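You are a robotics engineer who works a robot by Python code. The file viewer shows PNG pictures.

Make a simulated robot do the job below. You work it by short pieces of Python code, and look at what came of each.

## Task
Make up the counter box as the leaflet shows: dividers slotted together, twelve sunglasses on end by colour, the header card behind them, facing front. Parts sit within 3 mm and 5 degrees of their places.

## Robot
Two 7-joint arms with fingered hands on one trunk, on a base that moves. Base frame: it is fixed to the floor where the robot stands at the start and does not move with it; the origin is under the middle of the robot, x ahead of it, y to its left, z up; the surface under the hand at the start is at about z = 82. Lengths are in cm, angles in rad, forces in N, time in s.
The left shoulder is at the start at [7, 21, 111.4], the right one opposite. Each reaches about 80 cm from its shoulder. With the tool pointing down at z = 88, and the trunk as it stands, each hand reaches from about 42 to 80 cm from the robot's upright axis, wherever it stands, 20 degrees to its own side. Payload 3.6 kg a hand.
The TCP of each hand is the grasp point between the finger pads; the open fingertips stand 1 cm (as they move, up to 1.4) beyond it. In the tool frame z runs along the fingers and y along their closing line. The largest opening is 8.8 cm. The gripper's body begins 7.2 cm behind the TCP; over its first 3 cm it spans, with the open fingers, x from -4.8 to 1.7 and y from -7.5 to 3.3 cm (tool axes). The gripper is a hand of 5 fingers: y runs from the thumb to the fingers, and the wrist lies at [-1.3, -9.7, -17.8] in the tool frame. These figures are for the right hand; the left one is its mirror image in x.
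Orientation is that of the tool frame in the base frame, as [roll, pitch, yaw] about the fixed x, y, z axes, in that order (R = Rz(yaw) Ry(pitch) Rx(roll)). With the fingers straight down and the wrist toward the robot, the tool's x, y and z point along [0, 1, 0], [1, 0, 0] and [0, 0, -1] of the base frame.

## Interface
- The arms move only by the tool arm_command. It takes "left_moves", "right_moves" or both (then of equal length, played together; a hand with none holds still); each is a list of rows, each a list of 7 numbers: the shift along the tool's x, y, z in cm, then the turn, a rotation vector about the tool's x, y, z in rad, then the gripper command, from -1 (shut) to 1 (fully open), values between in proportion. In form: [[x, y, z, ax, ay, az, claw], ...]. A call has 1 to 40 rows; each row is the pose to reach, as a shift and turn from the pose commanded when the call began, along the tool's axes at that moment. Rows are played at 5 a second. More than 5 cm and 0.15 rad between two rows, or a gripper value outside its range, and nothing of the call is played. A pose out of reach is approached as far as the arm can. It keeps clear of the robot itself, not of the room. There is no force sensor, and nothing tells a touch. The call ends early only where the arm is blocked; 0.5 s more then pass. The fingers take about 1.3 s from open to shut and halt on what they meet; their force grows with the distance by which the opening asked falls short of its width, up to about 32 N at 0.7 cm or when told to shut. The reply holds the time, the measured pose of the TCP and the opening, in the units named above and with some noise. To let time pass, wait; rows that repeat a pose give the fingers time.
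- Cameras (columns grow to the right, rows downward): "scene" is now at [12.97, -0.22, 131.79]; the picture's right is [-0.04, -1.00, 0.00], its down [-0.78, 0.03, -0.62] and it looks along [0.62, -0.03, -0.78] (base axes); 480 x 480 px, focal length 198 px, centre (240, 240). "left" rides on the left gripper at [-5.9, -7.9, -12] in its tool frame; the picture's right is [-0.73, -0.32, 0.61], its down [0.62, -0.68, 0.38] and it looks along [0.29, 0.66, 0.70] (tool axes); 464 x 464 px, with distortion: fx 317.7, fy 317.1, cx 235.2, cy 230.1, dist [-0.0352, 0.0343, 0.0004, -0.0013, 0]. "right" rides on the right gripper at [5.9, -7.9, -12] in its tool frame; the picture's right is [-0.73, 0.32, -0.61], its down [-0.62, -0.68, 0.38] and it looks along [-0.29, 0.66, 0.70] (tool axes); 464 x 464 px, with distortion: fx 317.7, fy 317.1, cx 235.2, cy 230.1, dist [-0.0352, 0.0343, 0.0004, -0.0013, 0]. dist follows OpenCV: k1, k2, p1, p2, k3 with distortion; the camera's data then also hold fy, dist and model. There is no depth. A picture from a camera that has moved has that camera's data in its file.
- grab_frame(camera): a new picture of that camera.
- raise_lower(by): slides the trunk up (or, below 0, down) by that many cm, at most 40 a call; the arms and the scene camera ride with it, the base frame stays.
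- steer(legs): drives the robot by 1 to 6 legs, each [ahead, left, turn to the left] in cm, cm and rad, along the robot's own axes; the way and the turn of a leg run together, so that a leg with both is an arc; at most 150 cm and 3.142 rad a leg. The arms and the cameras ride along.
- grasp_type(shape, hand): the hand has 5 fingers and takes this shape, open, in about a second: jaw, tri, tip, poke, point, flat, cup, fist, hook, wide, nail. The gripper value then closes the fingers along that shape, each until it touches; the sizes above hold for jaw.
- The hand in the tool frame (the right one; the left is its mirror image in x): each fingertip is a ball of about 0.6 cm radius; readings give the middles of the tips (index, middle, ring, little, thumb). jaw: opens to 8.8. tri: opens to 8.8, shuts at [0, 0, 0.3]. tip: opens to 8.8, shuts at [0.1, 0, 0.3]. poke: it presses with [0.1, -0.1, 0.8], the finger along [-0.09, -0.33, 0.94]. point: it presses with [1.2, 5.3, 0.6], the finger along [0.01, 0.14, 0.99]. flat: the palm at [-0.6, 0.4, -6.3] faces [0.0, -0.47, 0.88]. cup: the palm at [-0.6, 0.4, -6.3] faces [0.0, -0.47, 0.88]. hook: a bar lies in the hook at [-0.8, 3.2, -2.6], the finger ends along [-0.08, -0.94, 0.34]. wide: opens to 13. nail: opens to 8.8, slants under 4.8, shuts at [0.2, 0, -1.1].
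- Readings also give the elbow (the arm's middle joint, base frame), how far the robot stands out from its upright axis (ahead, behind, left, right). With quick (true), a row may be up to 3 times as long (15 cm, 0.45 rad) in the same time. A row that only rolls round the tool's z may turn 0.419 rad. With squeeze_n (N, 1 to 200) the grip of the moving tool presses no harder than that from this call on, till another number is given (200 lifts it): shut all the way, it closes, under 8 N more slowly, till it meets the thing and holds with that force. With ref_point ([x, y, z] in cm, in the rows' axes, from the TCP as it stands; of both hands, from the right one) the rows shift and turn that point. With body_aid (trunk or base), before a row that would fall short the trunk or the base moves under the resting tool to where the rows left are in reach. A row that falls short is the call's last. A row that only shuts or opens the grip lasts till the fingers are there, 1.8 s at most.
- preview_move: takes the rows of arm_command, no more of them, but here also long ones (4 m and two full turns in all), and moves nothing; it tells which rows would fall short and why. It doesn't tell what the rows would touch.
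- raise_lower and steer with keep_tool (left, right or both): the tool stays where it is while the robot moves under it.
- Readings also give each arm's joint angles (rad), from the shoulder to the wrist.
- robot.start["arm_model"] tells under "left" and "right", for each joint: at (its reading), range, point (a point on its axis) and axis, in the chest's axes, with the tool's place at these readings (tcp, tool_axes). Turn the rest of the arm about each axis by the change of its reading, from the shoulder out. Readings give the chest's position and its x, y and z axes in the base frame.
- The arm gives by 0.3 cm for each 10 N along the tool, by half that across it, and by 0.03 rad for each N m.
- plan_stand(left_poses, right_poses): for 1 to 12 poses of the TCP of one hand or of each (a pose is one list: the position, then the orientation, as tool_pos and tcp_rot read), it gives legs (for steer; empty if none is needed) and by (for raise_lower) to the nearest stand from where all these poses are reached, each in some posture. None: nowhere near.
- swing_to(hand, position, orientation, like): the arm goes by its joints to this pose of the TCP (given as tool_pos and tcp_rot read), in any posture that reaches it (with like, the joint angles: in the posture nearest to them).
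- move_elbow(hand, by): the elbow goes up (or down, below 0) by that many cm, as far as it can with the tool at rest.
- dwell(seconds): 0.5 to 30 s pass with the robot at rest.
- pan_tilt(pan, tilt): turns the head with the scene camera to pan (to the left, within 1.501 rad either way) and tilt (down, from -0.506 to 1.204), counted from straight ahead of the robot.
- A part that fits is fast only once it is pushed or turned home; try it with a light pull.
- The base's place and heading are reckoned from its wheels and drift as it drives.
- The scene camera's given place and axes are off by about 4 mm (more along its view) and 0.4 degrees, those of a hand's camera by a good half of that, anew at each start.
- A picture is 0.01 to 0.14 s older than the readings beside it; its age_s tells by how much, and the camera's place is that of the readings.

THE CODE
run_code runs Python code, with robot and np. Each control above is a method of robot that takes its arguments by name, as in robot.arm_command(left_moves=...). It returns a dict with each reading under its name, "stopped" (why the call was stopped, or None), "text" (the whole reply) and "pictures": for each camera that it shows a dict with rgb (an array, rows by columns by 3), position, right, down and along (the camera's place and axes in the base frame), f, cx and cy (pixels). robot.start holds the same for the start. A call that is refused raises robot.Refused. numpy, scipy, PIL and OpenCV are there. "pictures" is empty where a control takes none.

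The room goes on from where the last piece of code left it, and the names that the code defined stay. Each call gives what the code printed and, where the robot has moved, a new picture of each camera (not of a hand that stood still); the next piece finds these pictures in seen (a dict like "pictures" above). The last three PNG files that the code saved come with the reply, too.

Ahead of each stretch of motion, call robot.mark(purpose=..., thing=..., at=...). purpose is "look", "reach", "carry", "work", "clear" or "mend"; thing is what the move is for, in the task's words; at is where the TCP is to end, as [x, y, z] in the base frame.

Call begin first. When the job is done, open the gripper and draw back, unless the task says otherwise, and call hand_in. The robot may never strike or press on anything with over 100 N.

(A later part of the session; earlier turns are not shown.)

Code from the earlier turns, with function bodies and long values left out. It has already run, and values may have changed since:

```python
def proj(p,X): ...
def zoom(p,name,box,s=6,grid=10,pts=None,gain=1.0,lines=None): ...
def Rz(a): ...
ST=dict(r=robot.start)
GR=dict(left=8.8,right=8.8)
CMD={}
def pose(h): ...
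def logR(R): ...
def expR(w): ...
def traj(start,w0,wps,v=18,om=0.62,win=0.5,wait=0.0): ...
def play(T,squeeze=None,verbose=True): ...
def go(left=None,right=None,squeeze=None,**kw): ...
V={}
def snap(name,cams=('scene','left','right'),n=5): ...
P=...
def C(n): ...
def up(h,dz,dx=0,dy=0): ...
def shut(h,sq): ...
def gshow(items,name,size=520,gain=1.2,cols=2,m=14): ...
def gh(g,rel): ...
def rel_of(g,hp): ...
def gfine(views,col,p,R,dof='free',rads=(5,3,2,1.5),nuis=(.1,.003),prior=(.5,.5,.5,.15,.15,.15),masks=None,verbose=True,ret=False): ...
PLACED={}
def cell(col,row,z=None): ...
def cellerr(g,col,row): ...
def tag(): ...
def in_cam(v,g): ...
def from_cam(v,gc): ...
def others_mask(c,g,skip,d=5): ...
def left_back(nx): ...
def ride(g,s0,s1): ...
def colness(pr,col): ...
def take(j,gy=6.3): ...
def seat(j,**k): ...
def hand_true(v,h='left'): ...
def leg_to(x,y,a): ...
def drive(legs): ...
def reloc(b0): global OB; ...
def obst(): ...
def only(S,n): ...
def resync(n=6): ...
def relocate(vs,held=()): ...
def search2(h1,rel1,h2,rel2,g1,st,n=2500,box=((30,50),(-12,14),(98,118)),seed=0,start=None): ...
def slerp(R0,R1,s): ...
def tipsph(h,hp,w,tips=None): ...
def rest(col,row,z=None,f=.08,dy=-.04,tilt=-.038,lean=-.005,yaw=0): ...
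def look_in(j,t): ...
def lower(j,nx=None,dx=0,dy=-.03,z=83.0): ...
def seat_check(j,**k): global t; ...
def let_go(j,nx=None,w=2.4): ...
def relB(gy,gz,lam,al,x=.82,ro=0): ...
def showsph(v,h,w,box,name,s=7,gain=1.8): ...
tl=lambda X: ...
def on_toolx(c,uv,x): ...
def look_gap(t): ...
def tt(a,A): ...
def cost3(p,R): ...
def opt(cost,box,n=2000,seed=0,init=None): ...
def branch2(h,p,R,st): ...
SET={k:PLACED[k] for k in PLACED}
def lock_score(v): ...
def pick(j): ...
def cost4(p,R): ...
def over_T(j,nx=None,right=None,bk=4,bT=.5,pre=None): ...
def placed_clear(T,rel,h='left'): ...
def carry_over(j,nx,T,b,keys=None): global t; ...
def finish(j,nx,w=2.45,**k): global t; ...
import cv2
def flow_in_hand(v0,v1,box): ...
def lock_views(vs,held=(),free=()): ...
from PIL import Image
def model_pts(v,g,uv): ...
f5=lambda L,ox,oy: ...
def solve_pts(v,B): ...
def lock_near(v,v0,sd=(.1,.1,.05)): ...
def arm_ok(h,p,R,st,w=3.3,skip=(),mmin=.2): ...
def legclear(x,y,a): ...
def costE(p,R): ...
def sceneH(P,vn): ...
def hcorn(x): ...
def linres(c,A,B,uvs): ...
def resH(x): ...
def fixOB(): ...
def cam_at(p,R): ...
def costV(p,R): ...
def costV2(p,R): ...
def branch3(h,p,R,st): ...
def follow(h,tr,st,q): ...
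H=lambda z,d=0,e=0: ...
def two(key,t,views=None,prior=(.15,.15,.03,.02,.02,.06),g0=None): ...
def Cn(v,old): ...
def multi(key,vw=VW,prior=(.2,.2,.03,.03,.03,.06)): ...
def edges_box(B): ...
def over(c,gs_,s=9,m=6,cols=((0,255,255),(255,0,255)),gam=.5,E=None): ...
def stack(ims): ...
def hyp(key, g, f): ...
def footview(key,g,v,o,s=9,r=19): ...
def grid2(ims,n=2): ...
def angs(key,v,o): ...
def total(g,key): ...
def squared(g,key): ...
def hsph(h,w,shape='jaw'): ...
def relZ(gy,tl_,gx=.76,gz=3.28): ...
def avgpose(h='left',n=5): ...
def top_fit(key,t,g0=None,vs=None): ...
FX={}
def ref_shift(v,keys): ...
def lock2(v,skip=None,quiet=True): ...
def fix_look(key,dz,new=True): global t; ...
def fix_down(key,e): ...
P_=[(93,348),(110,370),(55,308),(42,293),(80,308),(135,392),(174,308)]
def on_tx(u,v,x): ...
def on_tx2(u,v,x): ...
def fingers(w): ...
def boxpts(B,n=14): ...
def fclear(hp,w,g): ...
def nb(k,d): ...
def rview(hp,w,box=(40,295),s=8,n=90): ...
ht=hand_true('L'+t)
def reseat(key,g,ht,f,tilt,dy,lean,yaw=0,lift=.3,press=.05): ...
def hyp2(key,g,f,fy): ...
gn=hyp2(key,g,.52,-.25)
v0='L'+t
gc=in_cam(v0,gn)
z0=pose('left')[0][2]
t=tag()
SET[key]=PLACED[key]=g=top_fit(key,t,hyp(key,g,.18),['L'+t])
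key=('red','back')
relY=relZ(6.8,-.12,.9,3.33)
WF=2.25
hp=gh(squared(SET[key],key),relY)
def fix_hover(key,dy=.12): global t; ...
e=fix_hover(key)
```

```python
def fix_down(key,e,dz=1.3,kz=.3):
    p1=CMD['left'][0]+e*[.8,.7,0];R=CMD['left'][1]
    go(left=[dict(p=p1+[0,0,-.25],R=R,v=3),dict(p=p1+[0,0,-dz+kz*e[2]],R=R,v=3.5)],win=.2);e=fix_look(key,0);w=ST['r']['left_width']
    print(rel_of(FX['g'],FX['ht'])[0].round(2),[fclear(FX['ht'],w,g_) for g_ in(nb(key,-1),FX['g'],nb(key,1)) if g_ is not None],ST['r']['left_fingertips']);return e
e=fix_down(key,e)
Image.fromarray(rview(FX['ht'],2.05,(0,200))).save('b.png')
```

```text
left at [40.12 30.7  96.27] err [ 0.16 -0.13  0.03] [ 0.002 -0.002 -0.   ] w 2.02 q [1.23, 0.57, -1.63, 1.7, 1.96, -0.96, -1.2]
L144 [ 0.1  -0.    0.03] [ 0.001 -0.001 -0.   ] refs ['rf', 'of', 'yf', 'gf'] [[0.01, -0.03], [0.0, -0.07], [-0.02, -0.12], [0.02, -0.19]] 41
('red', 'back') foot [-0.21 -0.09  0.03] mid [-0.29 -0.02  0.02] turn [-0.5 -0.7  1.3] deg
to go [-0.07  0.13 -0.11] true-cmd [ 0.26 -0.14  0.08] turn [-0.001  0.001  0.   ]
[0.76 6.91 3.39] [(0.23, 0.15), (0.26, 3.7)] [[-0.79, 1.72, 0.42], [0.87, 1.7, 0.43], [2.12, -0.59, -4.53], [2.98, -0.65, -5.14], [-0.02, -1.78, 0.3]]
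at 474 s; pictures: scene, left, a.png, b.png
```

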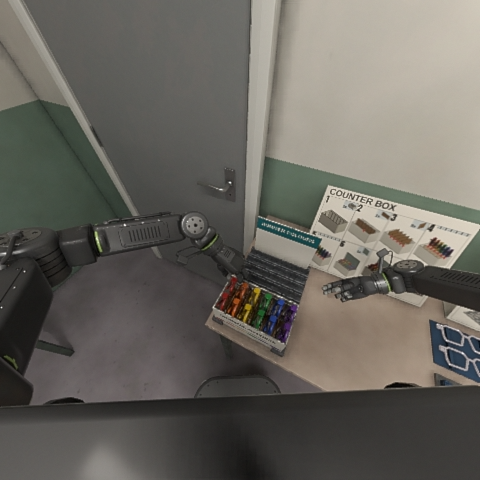

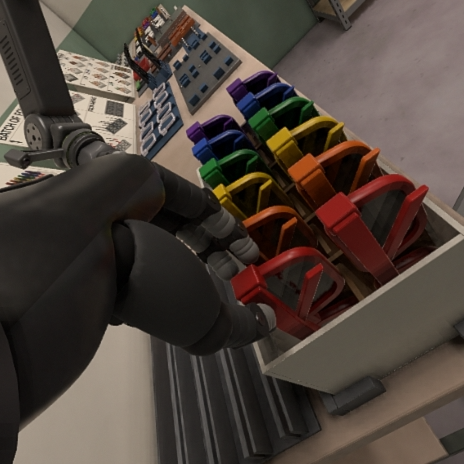

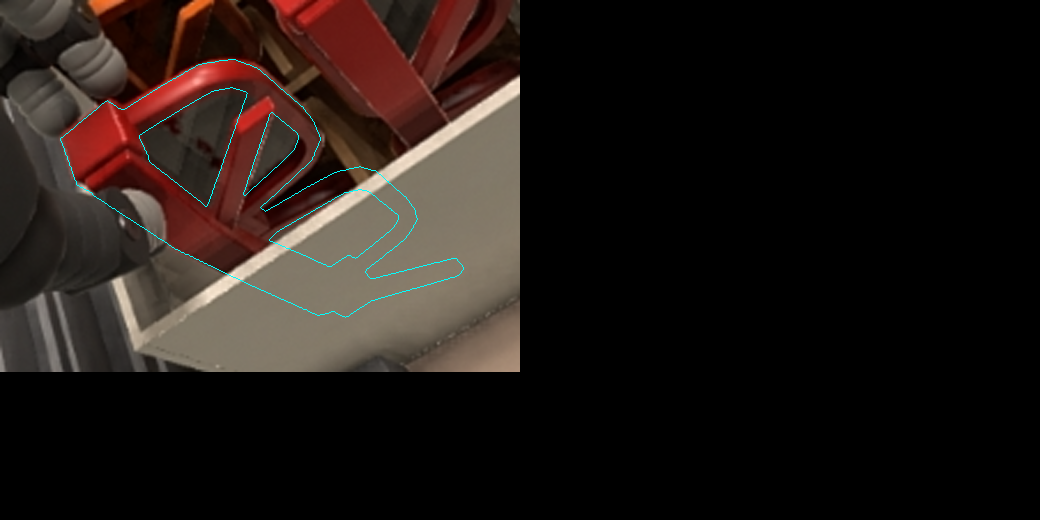

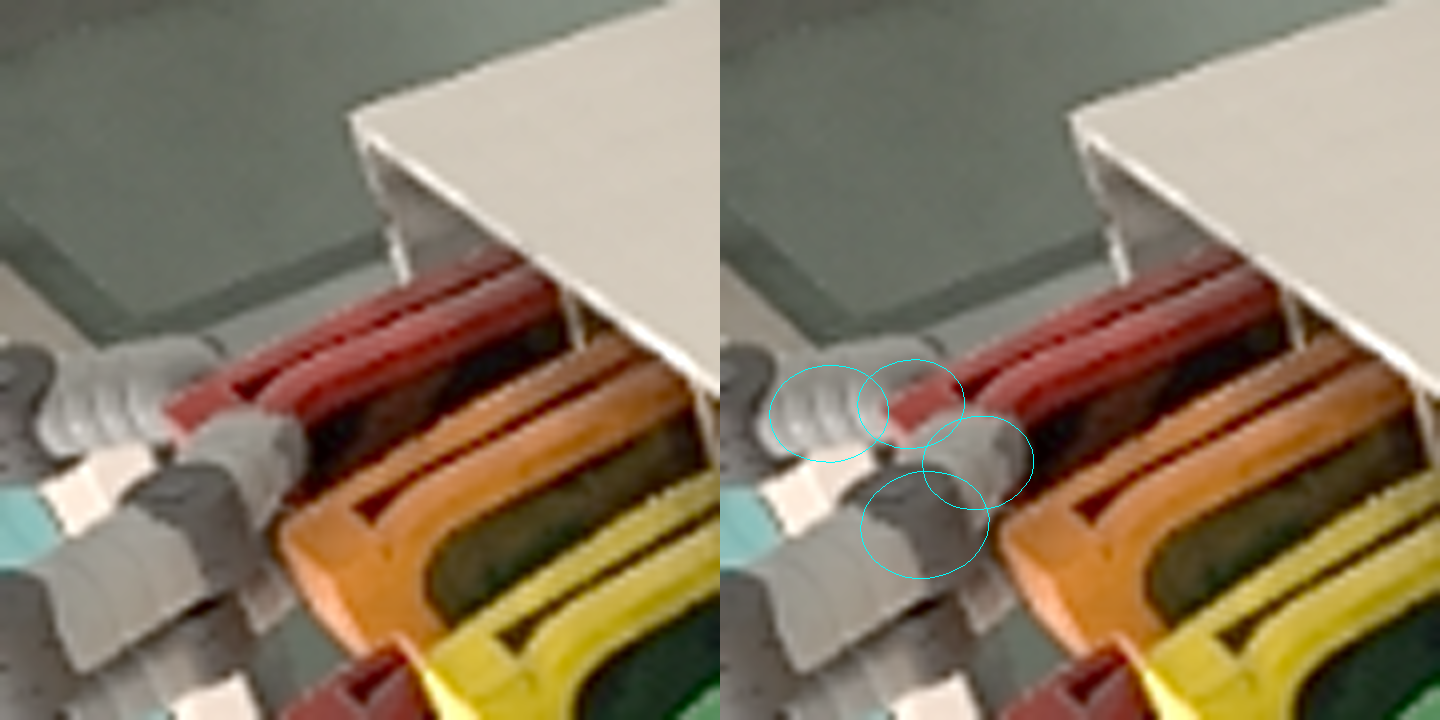

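```python
def fix_grip(key,dz=-.12,dx=0,dy=0,box=(0,200)):
    global t
    if dz or dx or dy: go(left=[dict(p=up('left',dz,dx,dy),R=CMD['left'][1],v=2)],win=.1)
    shut('left',5);print(ST['r']['left_fingertips'])
    t=tag();snap(t,('left',));lock2('L'+t,key);g=top_fit(key,t,squared(FX['g'],key));print(cellerr(g,*key));ht=hand_true('L'+t);print(rel_of(g,ht)[0].round(2),(ht[0]-CMD['left'][0]).round(2))
    gshow([('L'+t,*g)],'a.png',m=25,gain=1.5);Image.fromarray(rview(pose('left'),1.4,box)).save('b.png');FX.update(g=g,ht=ht)
fix_grip(key,-.13,-.06)
```

```text
left at [40.11 30.81 96.05] err [ 0.21 -0.02 -0.06] [ 0.002 -0.002  0.002] w 2.02 q [1.22, 0.57, -1.63, 1.69, 1.96, -0.96, -1.21]
left at [40.11 30.81 96.03] err [ 0.21 -0.02 -0.08] [ 0.003 -0.002 -0.   ] w 1.18 q [1.22, 0.57, -1.63, 1.69, 1.96, -0.96, -1.21]
[[-0.68, 1.17, 0.26], [0.79, 1.25, 0.31], [2.08, -0.59, -5.01], [3.0, -0.71, -5.46], [-0.01, -1.24, 0.3]]
L145 [0.03 0.05 0.03] [ 0.002 -0.001 -0.   ] refs ['rf', 'of', 'yf', 'gf'] [[-0.0, -0.05], [-0.01, -0.09], [-0.02, -0.18], [-0.06, -0.22]] 16
foot [-0.15 -0.06  0.03] mid [-0.24 -0.03  0.03] turn [-0.3 -0.8  3.8] deg
[0.92 6.67 3.26] [ 0.23  0.01 -0.03]
at 475 s; pictures: scene, left, a.png, b.png
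```

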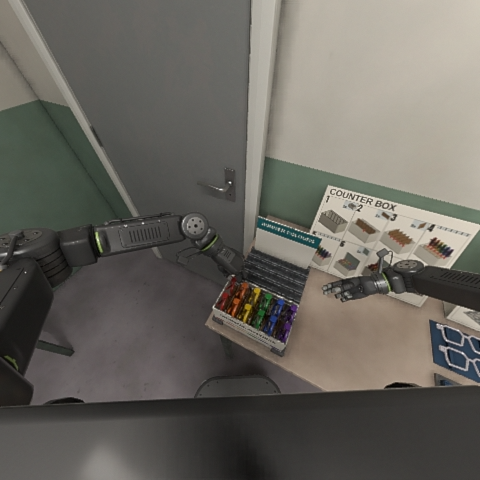

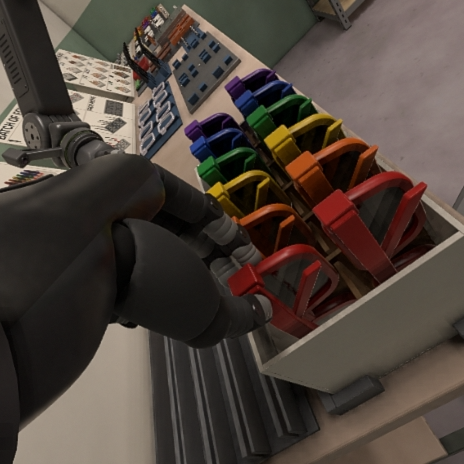

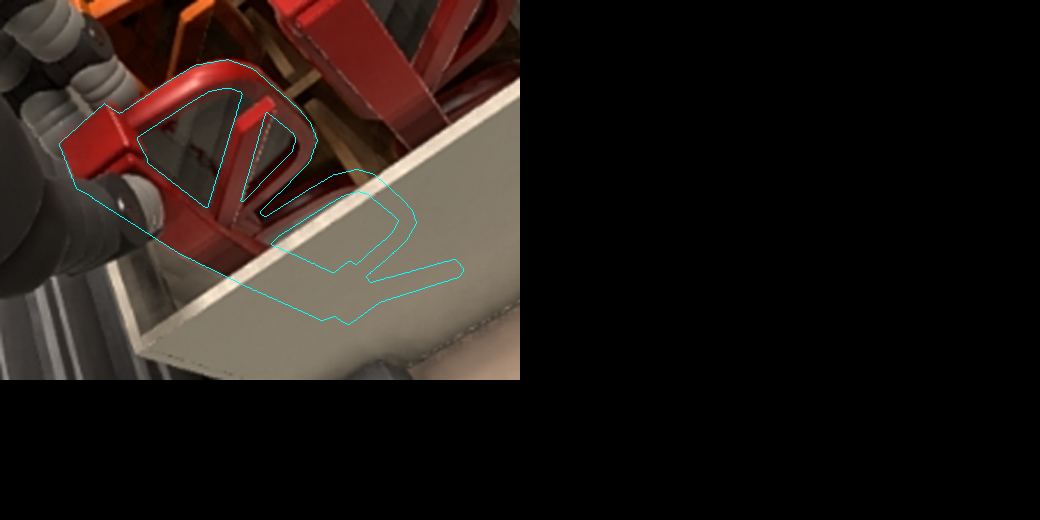

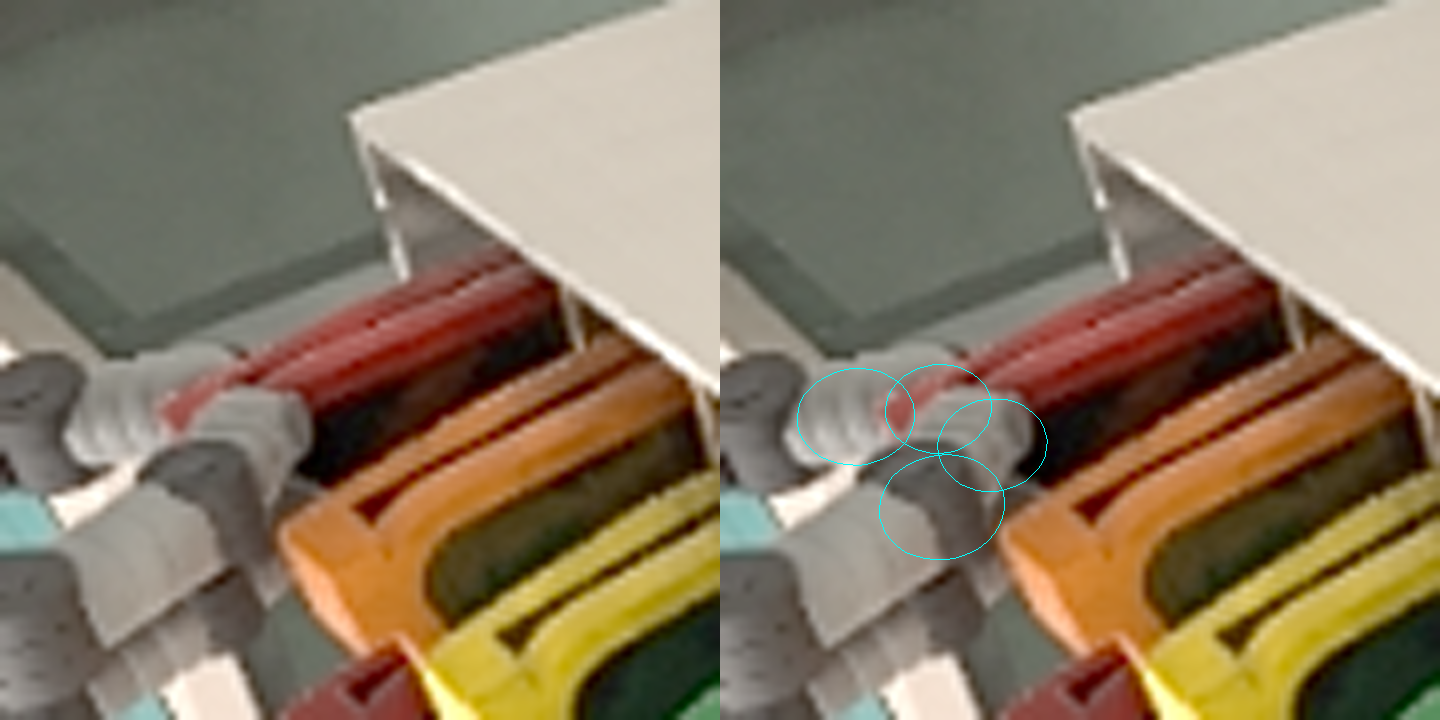

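```python
def fix_seat(key,f0,fy0,f,tilt,dy=-.03,lean=-.005,yaw=.008,box=(0,200),press=.05):
    global t
    gn=hyp2(key,FX['g'],f0,fy0);print(cellerr(gn,*key));v0='L'+t;gc=in_cam(v0,gn);z0=pose('left')[0][2]
    tg=reseat(key,gn,FX['ht'],f,tilt,dy,lean,yaw,press=press)
    t=tag();snap(t,('left',));lock2('L'+t,key);g=from_cam('L'+t,gc);print(cellerr(g,*key),'dz',round(pose('left')[0][2]-z0,2))
    print(flow_in_hand(v0,'L'+t,[(245,270),(255,290),(295,252),(315,270),(298,300)]))
    Image.fromarray(rview(pose('left'),1.4,box)).save('b.png');FX.update(g=g)
fix_seat(key,-.29,-.2,.17,-.038,yaw=.01)
```

```text
foot [-0.29 -0.2   0.03] mid [-0.31 -0.1   0.03] turn [-0.8 -0.2  3.8] deg
move [-0.03 -0.02  0.01] [ 0.6 -2.  -3.2] foot [ 0.17 -0.04  0.02] mid [-0.1  -0.    0.02] turn [-0.3 -2.2  0.6] deg
left at [39.97 30.7  96.17] err [ 0.1  -0.11  0.1 ] [-0.001  0.002  0.003] w 1.09 q [1.22, 0.57, -1.62, 1.7, 1.95, -0.98, -1.26]
L146 [0.07 0.04 0.04] [ 0.001 -0.001 -0.001] refs ['rf', 'of', 'yf', 'gf'] [[0.01, -0.05], [0.0, -0.1], [-0.02, -0.22], [0.02, -0.3]] 20
foot [ 0.03 -0.13  0.07] mid [-0.21 -0.07  0.06] turn [-0.5 -1.9  0.7] deg dz 0.14
[(np.float64(0.0), np.float64(2.0), 0.88), (np.float64(0.25), np.float64(1.75), 0.98), (np.float64(0.25), np.float64(1.5), 0.99), (np.float64(0.5), np.float64(1.75), 0.97), (np.float64(0.75), np.float64(0.75), 0.95)]
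at 477 s; pictures: scene, left, b.png
```

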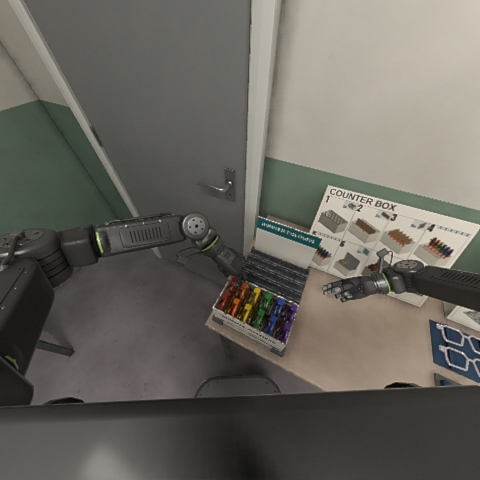

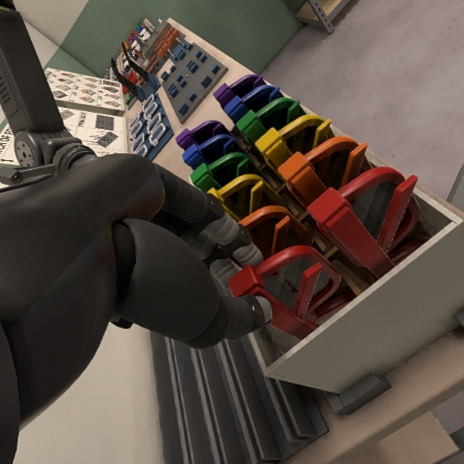

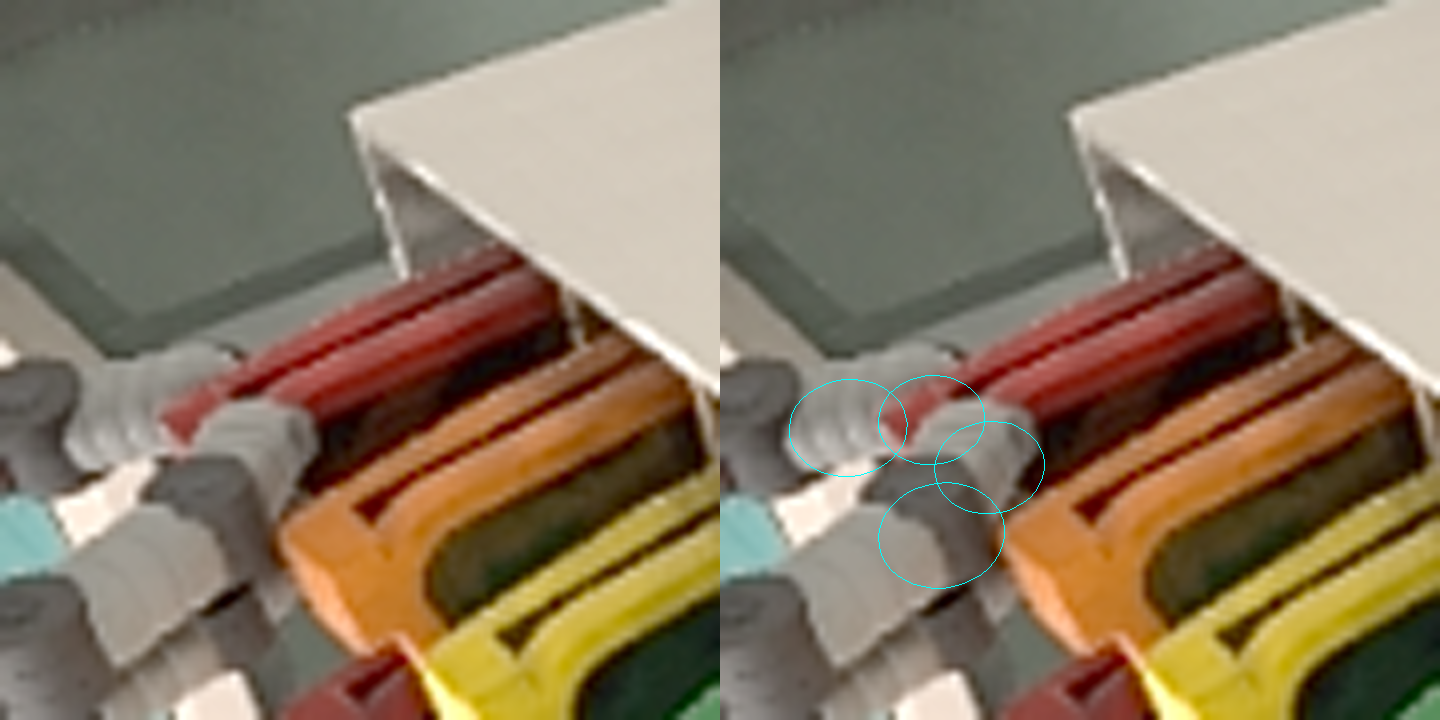

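```python
def fix_open(key,f,w=1.95,box=(0,200)):
    global t
    play({'left':[(*CMD['left'],w)]},squeeze=5)
    t=tag();snap(t,('left',));lock2('L'+t,key);g=top_fit(key,t,hyp(key,FX['g'],f));g=hyp(key,g,f);c=cell(*key);T_=np.array([.7,6.94,3.3])
    SET[key]=PLACED[key]=g;print(cellerr(g,*key),'top',(Rz(P['bw']).T@(g[0]+g[1]@T_-c[0]-c[1]@T_)).round(2))
    gshow([('L'+t,*g)],'a.png',m=25,gain=1.5);Image.fromarray(rview(pose('left'),w,box)).save('b.png')
v0='L'+t
go(left=[dict(p=up('left',-.02,.1,.03),R=CMD['left'][1],v=1.5),dict(p=up('left',-.18,.1,.03),R=CMD['left'][1],v=1.5)],win=.1)
t=tag();snap(t,('left',));print(flow_in_hand(v0,'L'+t,[(245,270),(255,290),(295,252),(315,270),(298,300)]))
fix_open(key,.12,2.0)
```

```text
left at [40.05 30.67 96.02] err [ 0.08 -0.17  0.13] [-0.001  0.002  0.003] w 1.09 q [1.22, 0.56, -1.62, 1.69, 1.95, -0.98, -1.26]
[(np.float64(-0.5), np.float64(-1.0), 0.9), (np.float64(-1.0), np.float64(-0.25), 0.98), (np.float64(-0.25), np.float64(-0.75), 1.0), (np.float64(-0.75), np.float64(-0.5), 0.98), (np.float64(-0.25), np.float64(-1.25), 0.97)]
left at [40.09 30.71 95.82] err [ 0.12 -0.13 -0.07] [-0.001  0.002  0.003] w 1.77 q [1.21, 0.56, -1.62, 1.69, 1.95, -0.98, -1.26]
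L148 [0.09 0.07 0.05] [ 0.001 -0.001 -0.001] refs ['rf', 'of', 'yf', 'gf'] [[0.02, -0.05], [0.01, -0.1], [-0.01, -0.23], [-0.0, -0.34]] 23
foot [0.12 0.04 0.05] mid [-0.2   0.13  0.04] turn [-0.8 -2.6 -0.6] deg top [-0.52  0.22  0.09]
at 479 s; pictures: scene, left, a.png, b.png
```

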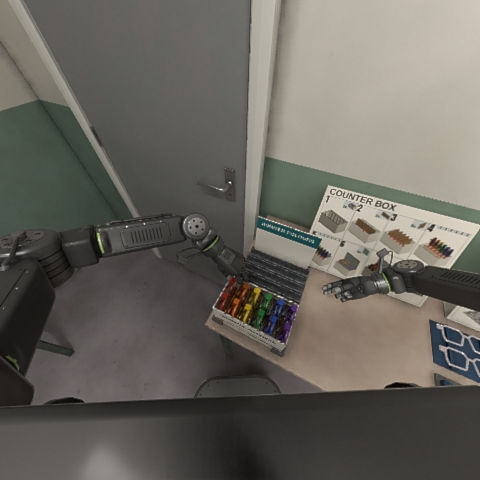

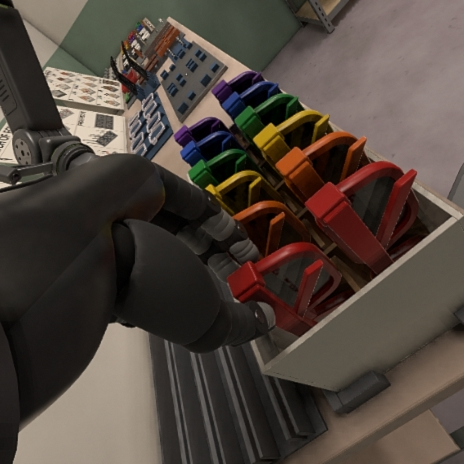

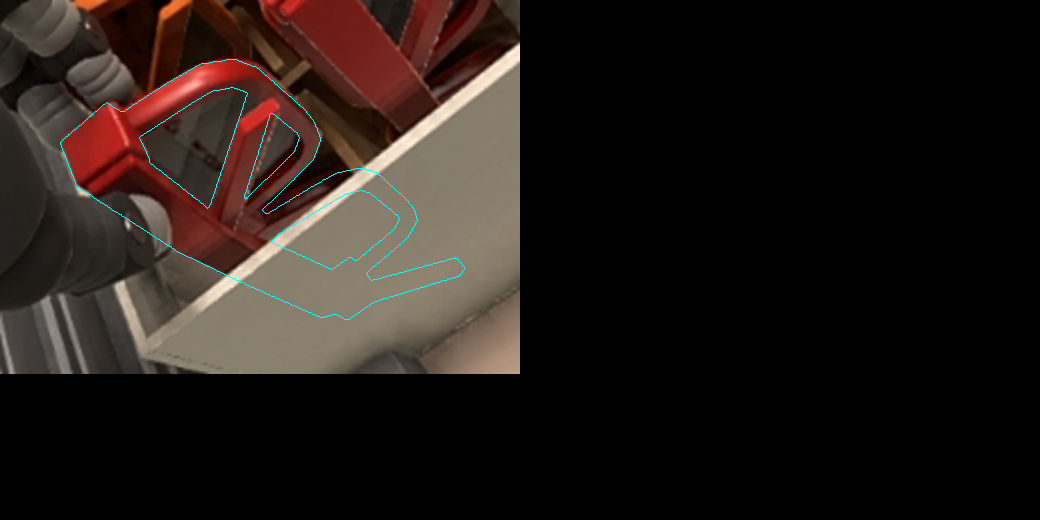

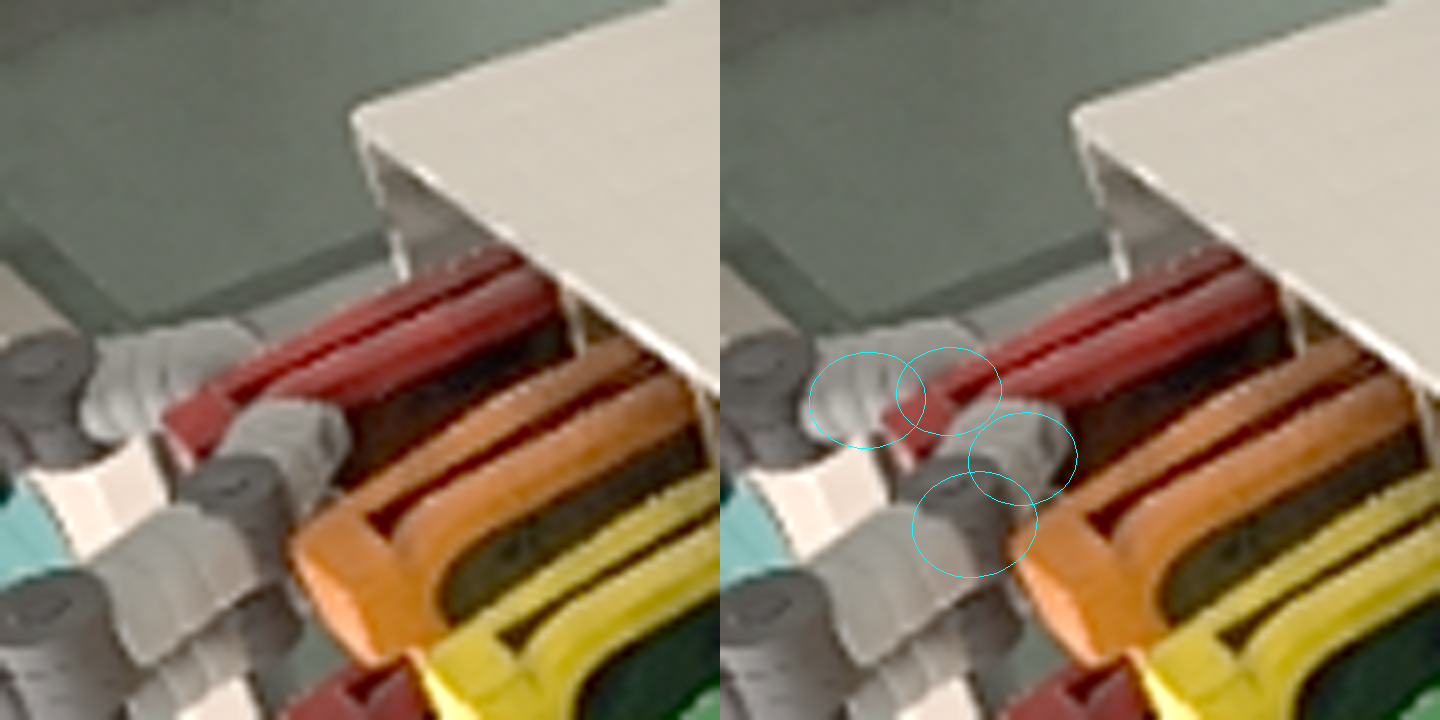

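```python
R0=CMD['left'][1]
robot.mark(purpose='clear',thing='red sunglasses',at=up('left',2.6,0,.08).round(1).tolist())
go(left=[dict(p=up('left',.5,0,.08),R=R0,v=1.5),dict(p=up('left',1.4,0,.08),R=R0,v=4),dict(p=up('left',2.8,0,.08),R=R0,v=8)],win=.25)
t=tag();snap(t,('left','right'))
def lockR(t):
    for i in range(6): P[f'R{t}_{i}']=P[f'R132_{i}']
    V['R'+t]['mask']=V['R132']['mask'];V['R'+t]['raw']=V['R132']['raw']
TOPS={k:proj(C('R132'),(g[0]+g[1]@[.6,6.7,3.6])[None])[0].round().astype(int) for k,g in SET.items()}
def rflows(v,v0='R132'):
    for k,f_ in zip(TOPS,flow_in_hand(v0,v,[tuple(x) for x in TOPS.values()])): print(k[0],k[1],[float(x) for x in f_],end=' | ')
    print()
rflows('R'+t)
Image.fromarray(rview(pose('left'),1.8,(0,200))).save('b.png')
```

```text
left at [40.14 30.77 98.63] err [ 0.17 -0.15 -0.06] [-0.001  0.002  0.005] w 1.77 q [1.27, 0.58, -1.62, 1.73, 1.98, -0.99, -1.22]
orange back [-1.5, -1.75, 0.98] | yellow back [-1.5, -1.5, 0.98] | green back [-1.75, -1.75, 0.95] | blue back [-1.5, -1.0, 0.98] | purple back [-1.25, -0.5, 0.96] | red back [-1.0, -1.0, 0.88] | red front [-1.0, -1.5, 0.96] | orange front [-1.25, -1.5, 0.97] | yellow front [-2.25, -2.25, 0.98] | green front [-1.5, -1.25, 0.96] | blue front [-0.25, 0.0, 0.95] | purple front [-1.0, 0.25, 0.9] |
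at 481 s; pictures: scene, left, b.png
```

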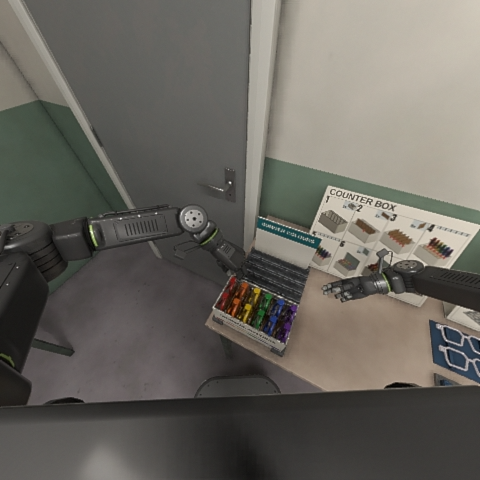

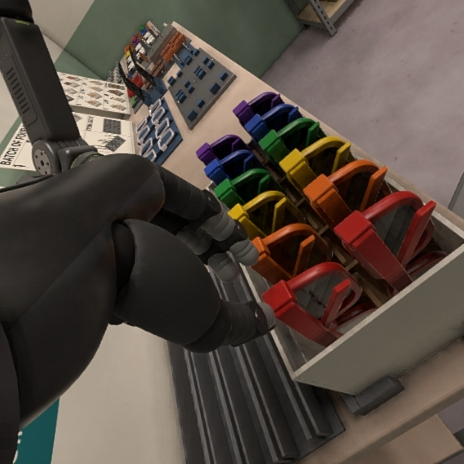

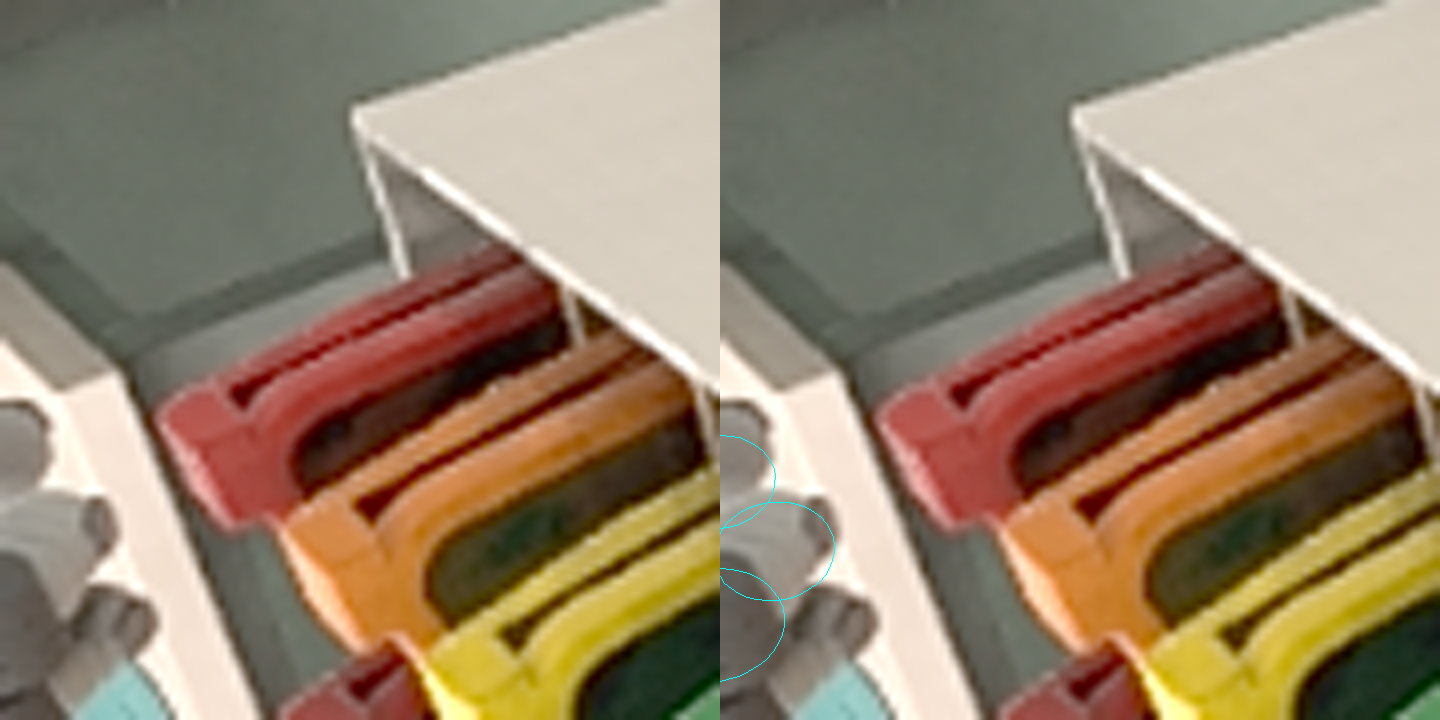

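```python
print('box',flow_in_hand('R132','R'+t,[(46,216),(174,308),(183,395),(112,262)]))
print('rack/room',flow_in_hand('R132','R'+t,[(108,182),(100,160),(265,190),(272,80),(85,65),(35,418),(92,445),(372,432)]))
print(V['R132']['pose_right'][0],V['R'+t]['pose_right'][0],logR(V['R132']['pose_right'][1]@V['R'+t]['pose_right'][1].T).round(4),ST['r']['chest position'])
lock_views(['R'+t,'L'+t])
for k in [('red','back'),('orange','back'),('yellow','front'),('green','front'),('blue','front'),('orange','front')]:
    g=top_fit(k,t,vs=['L'+t,'R'+t]);c=cell(*k);T_=np.array([.7,6.94,3.3]);print(k,cellerr(g,*k),'top',(Rz(P['bw']).T@(g[0]+g[1]@T_-c[0]-c[1]@T_)).round(2))
```

```text
box [(np.float64(-1.25), np.float64(-2.0), 0.96), (np.float64(-1.25), np.float64(-0.5), 0.97), (np.float64(-1.5), np.float64(-1.25), 0.97), (np.float64(-1.0), np.float64(-0.75), 0.96)]
rack/room [(np.float64(-1.0), np.float64(-2.0), 0.98), (np.float64(-0.5), np.float64(-1.75), 0.93), (np.float64(-0.25), np.float64(-0.25), 0.96), (np.float64(0.5), np.float64(-0.75), 0.98), (np.float64(-0.5), np.float64(-2.5), 0.78), (np.float64(-1.25), np.float64(-3.0), 0.97), (np.float64(-1.75), np.float64(-3.25), 0.99), (np.float64(-2.75), np.float64(-1.0), 1.0)]
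[50.52  4.47 94.64] [50.4   4.48 94.56] [ 0.0027 -0.0029 -0.009 ] [5.35, 11.15, 129.1]
R149 [-0.09  0.06  0.06] [-0.002 -0.002 -0.003] [103, 103, 103, 57, 103, 103, 103]
L149 [ 0.02 -0.04 -0.03] [ 0.    -0.    -0.001] [96, 43, 57, 95, 96, 95, 95]
('red', 'back') foot [ 0.01 -0.04  0.06] mid [-0.31  0.08  0.05] turn [-0.9 -2.7 -0.6] deg top [-0.64  0.18  0.1 ]
('orange', 'back') foot [ 0.24  0.06 -0.01] mid [-0.19  0.1  -0.02] turn [-0.3 -3.6 -3.7] deg top [-0.66  0.08  0.04]
('yellow', 'front') foot [ 0.15 -0.09 -0.03] mid [-0.19 -0.03 -0.04] turn [-0.4 -2.8 -2.1] deg top [-0.55 -0.01  0.01]
('green', 'front') foot [ 0.02 -0.09 -0.01] mid [-0.21 -0.1  -0.01] turn [ 0.1 -1.9 -1.6] deg top [-0.45 -0.15  0.02]
('blue', 'front') foot [ 0.13 -0.23 -0.01] mid [-0.18 -0.03 -0.02] turn [-1.6 -2.6 -0. ] deg top [-0.5   0.16  0.03]
('orange', 'front') foot [ 0.44  0.05 -0.01] mid [-0.07  0.02 -0.03] turn [ 0.3 -4.2 -1.4] deg top [-0.59 -0.03  0.03]
at 481 s; pictures: none, as the robot has not moved
```

```python
key=('green','back');relY=relZ(6.87,-.07,.76,3.33);WF=2.0
hp=gh(squared(SET[key],key),relY);print([fclear(hp,2.05,g_) for g_ in(nb(key,-1),SET[key],nb(key,1))])
SET['red','back']=PLACED['red','back']=hyp2(('red','back'),SET['red','back'],.12,-.08)
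def fix_hover(key,dy=.12,lift=True):
    global t
    hp=gh(squared(SET[key],key),relY);R0=CMD['left'][1]
    w=([dict(p=up('left',.5),R=R0,v=1.5),dict(p=up('left',1.3),R=R0,v=4),dict(p=up('left',2.4),R=R0,v=9)] if lift else [])+[dict(p=hp[0]+[-.1,dy,2.4],R=hp[1],w=WF,v=14),dict(p=hp[0]+[-.1,dy,1.3],R=hp[1],v=6)]
    TL=traj(CMD['left'],GR['left'],w,win=.3)
    print('clear',min(min(min(fclear(x[:2],2.1,g_)) for g_ in SET.values()) for x in TL[4 if lift else 0:]))
    robot.mark(purpose='mend',thing=key[0]+' sunglasses',at=hp[0].round(1).tolist())
    play({'left':TL});return fix_look(key,1.3)
e=fix_hover(key,lift=False)
def rlock():
    global RC
    u=tag();snap(u,('right',));lock_views(['R'+u]);RC='R'+u
def rview(hp,w,box=(40,295),s=8,n=90):
    rlock();c=C(RC);x=c['rgb'][box[1]:box[1]+n,box[0]:box[0]+n].astype(float);b=cv2.resize(np.clip((x/255)**.55*330,0,255).astype(np.uint8),None,fx=s,fy=s,interpolation=cv2.INTER_CUBIC);a=b.copy()
    L=fingers(w)[[6,10,12,15]]
    for s_ in np.c_[L[:,:3]@hp[1].T+hp[0],L[:,3]]:
        d=s_[:3]-c['position'];d/=np.linalg.norm(d);e1=np.cross(d,[0,0,1.]);e1/=np.linalg.norm(e1);e2=np.cross(d,e1);a_=np.linspace(0,2*np.pi,40)
        q=proj(c,s_[:3]+s_[3]*(np.cos(a_)[:,None]*e1+np.sin(a_)[:,None]*e2));cv2.polylines(b,[((q-box+.5)*s).astype(np.int32)],False,(0,255,255),1)
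    return np.hstack([a,b])
Image.fromarray(rview(FX['ht'],2.05,(35,270))).save('b.png')
for k in(('orange','back'),('yellow','back'),('yellow','front'),('orange','front')): print(k,cellerr(top_fit(k,t),*k))
Image.fromarray(grid2([footview(k,SET[k],'L'+t,None) for k in(('orange','back'),('yellow','back'),('yellow','front'),('orange','front'))])).save('c.png')
```

```text
[(3.7, -0.02), (0.23, 0.18), (0.13, 3.76)]
clear 0.61
left at [39.83 19.9  97.62] err [0.14 0.02 0.04] [ 0.002  0.    -0.001] w 1.77 q [1.31, 0.36, -1.74, 1.85, 1.66, -0.76, -0.77]
L150 [ 0.03 -0.02 -0.02] [ 0.001 -0.    -0.   ] refs ['yf', 'yb', 'gf', 'bf'] [[-0.01, 0.05], [0.06, -0.0], [-0.02, -0.04], [-0.0, -0.17]] 14
('green', 'back') foot [ 0.55 -0.07  0.  ] mid [-0.1  -0.05 -0.03] turn [-0.2 -5.4  0.5] deg
to go [-0.02 -0.08 -0.03] true-cmd [ 0.17 -0.    0.03] turn [-0.002 -0.     0.001]
R151 [-0.08  0.    0.06] [-0.001 -0.003 -0.001] [75, 71, 76, 44, 75, 76, 46]
('orange', 'back') foot [ 0.34 -0.06 -0.01] mid [-0.1   0.04 -0.03] turn [-0.7 -3.6 -3.4] deg
('yellow', 'back') foot [ 0.25 -0.28 -0.  ] mid [-0.15 -0.25 -0.01] turn [-0.3 -3.3  2.3] deg
('yellow', 'front') foot [ 0.2   0.01 -0.05] mid [-0.13  0.09 -0.06] turn [-0.6 -2.8 -2.4] deg
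('orange', 'front') foot [ 0.41  0.11 -0.02] mid [-0.1   0.07 -0.04] turn [ 0.3 -4.2 -0. ] deg
at 482 s; pictures: scene, left, a.png, b.png, c.png
```

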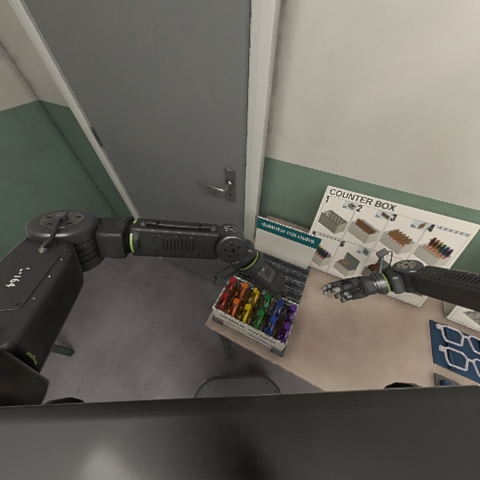

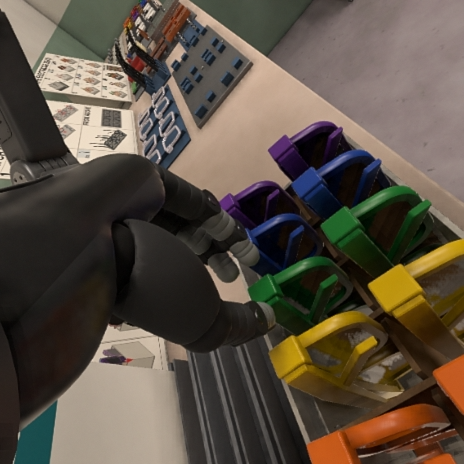

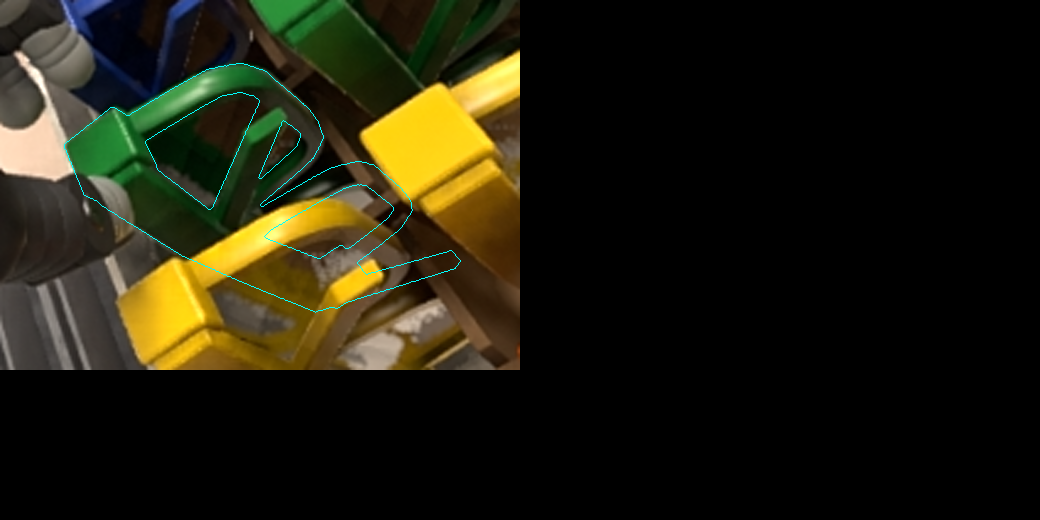

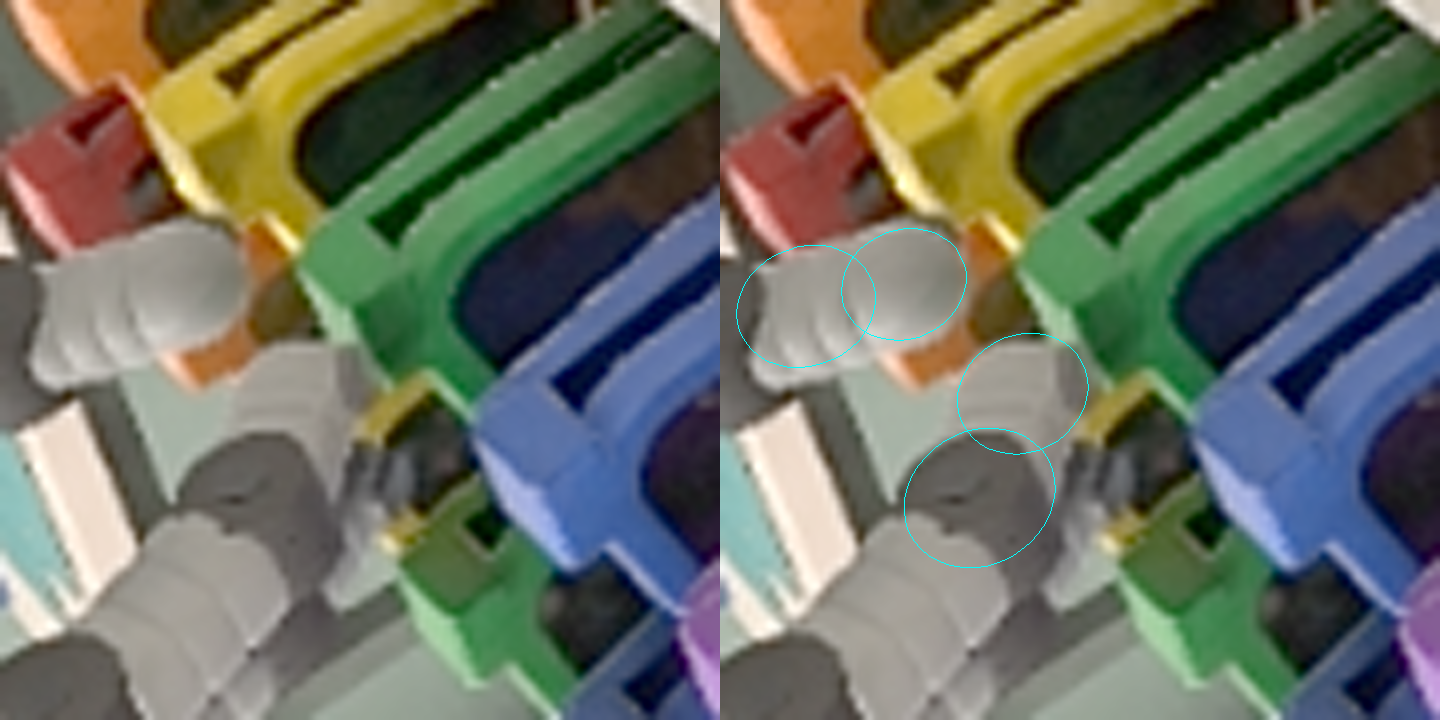

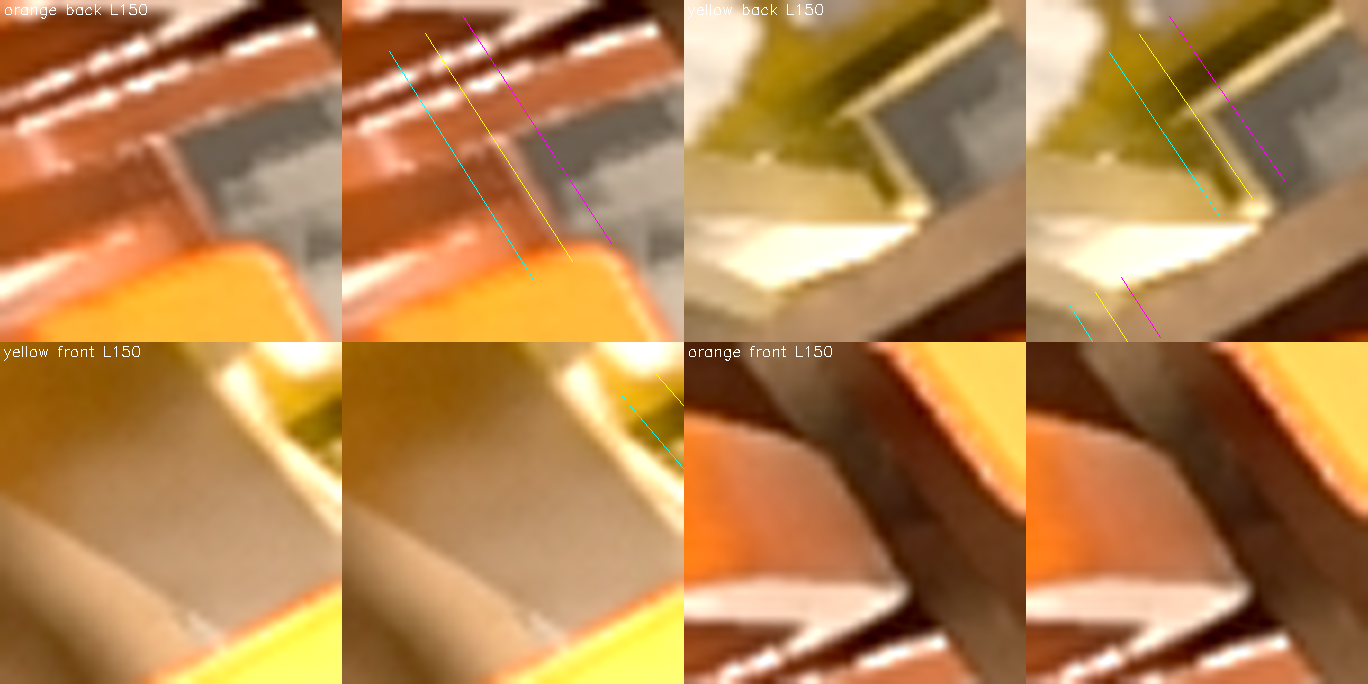

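```python
k=('orange','back')
for vs in(['L143'],['L144'],['L149'],['L150'],['R132'],['R149'],['R151'],['L137'],['L142']):
    try:
        g=gfine(vs,'orange',*hyp(k,SET[k],.27),prior=(.15,.15,.03,.01,.003,.08),rads=(7,5,3,2,1.5,1.5),masks=[others_mask(C(v),SET[k],k) for v in vs],verbose=False);print(vs,cellerr(g,*k))
    except Exception as ex: print(vs,ex)
k=('yellow','back')
for vs in(['L143'],['L149'],['L150'],['R132'],['R149'],['R151'],['L123']):
    g=gfine(vs,'yellow',*hyp(k,SET[k],.22),prior=(.15,.15,.03,.02,.003,.08),rads=(7,5,3,2,1.5,1.5),masks=[others_mask(C(v),SET[k],k) for v in vs],verbose=False);print(vs,cellerr(g,*k))
zoom(C('L150'),'a.png',(250,290,464,464),5,gain=1.3)
```

```text
['L143'] foot [ 0.27  0.04 -0.01] mid [-0.19  0.09 -0.03] turn [-0.3 -3.8 -3.2] deg
['L144'] foot [ 0.27 -0.   -0.01] mid [-0.19  0.03 -0.02] turn [-0.1 -3.8 -3.4] deg
['L149'] foot [ 0.29  0.02 -0.01] mid [-0.16  0.08 -0.02] turn [-0.3 -3.8 -5.2] deg
['L150'] foot [ 0.37 -0.06 -0.01] mid [-0.08  0.04 -0.02] turn [-0.7 -3.8 -3.7] deg
['R132'] foot [ 0.29  0.08 -0.01] mid [-0.17  0.11 -0.02] turn [-0.2 -3.8 -2.7] deg
['R149'] foot [ 0.36  0.05 -0.02] mid [-0.1   0.11 -0.03] turn [-0.3 -3.8 -4.3] deg
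['R151'] foot [ 0.4   0.08 -0.01] mid [-0.06  0.14 -0.03] turn [-0.4 -3.8 -4.5] deg
['L137'] foot [ 0.33 -0.01 -0.01] mid [-0.13  0.01 -0.03] turn [-0.1 -3.8 -0.6] deg
['L142'] foot [ 0.37  0.06 -0.01] mid [-0.09  0.03 -0.02] turn [ 0.2 -3.8  0.2] deg
['L143'] foot [ 0.22 -0.22 -0.  ] mid [-0.19 -0.2  -0.01] turn [-0.2 -3.4 -0.7] deg
['L149'] foot [ 0.2  -0.24  0.  ] mid [-0.21 -0.24 -0.01] turn [ 0.1 -3.4 -1.4] deg
['L150'] foot [ 0.27 -0.31 -0.  ] mid [-0.14 -0.27 -0.01] turn [-0.5 -3.4  2.7] deg
['R132'] foot [ 0.22 -0.15  0.01] mid [-0.19 -0.15 -0.01] turn [-0.  -3.4  0.3] deg
['R149'] foot [ 0.25 -0.16  0.  ] mid [-0.16 -0.15 -0.01] turn [-0.1 -3.4  0.2] deg
['R151'] foot [ 0.28 -0.16  0.  ] mid [-0.13 -0.13 -0.01] turn [-0.3 -3.4 -0.1] deg
['L123'] foot [ 0.2  -0.23 -0.  ] mid [-0.21 -0.24 -0.01] turn [ 0.  -3.4  1.6] deg
at 482 s; pictures: a.png
```

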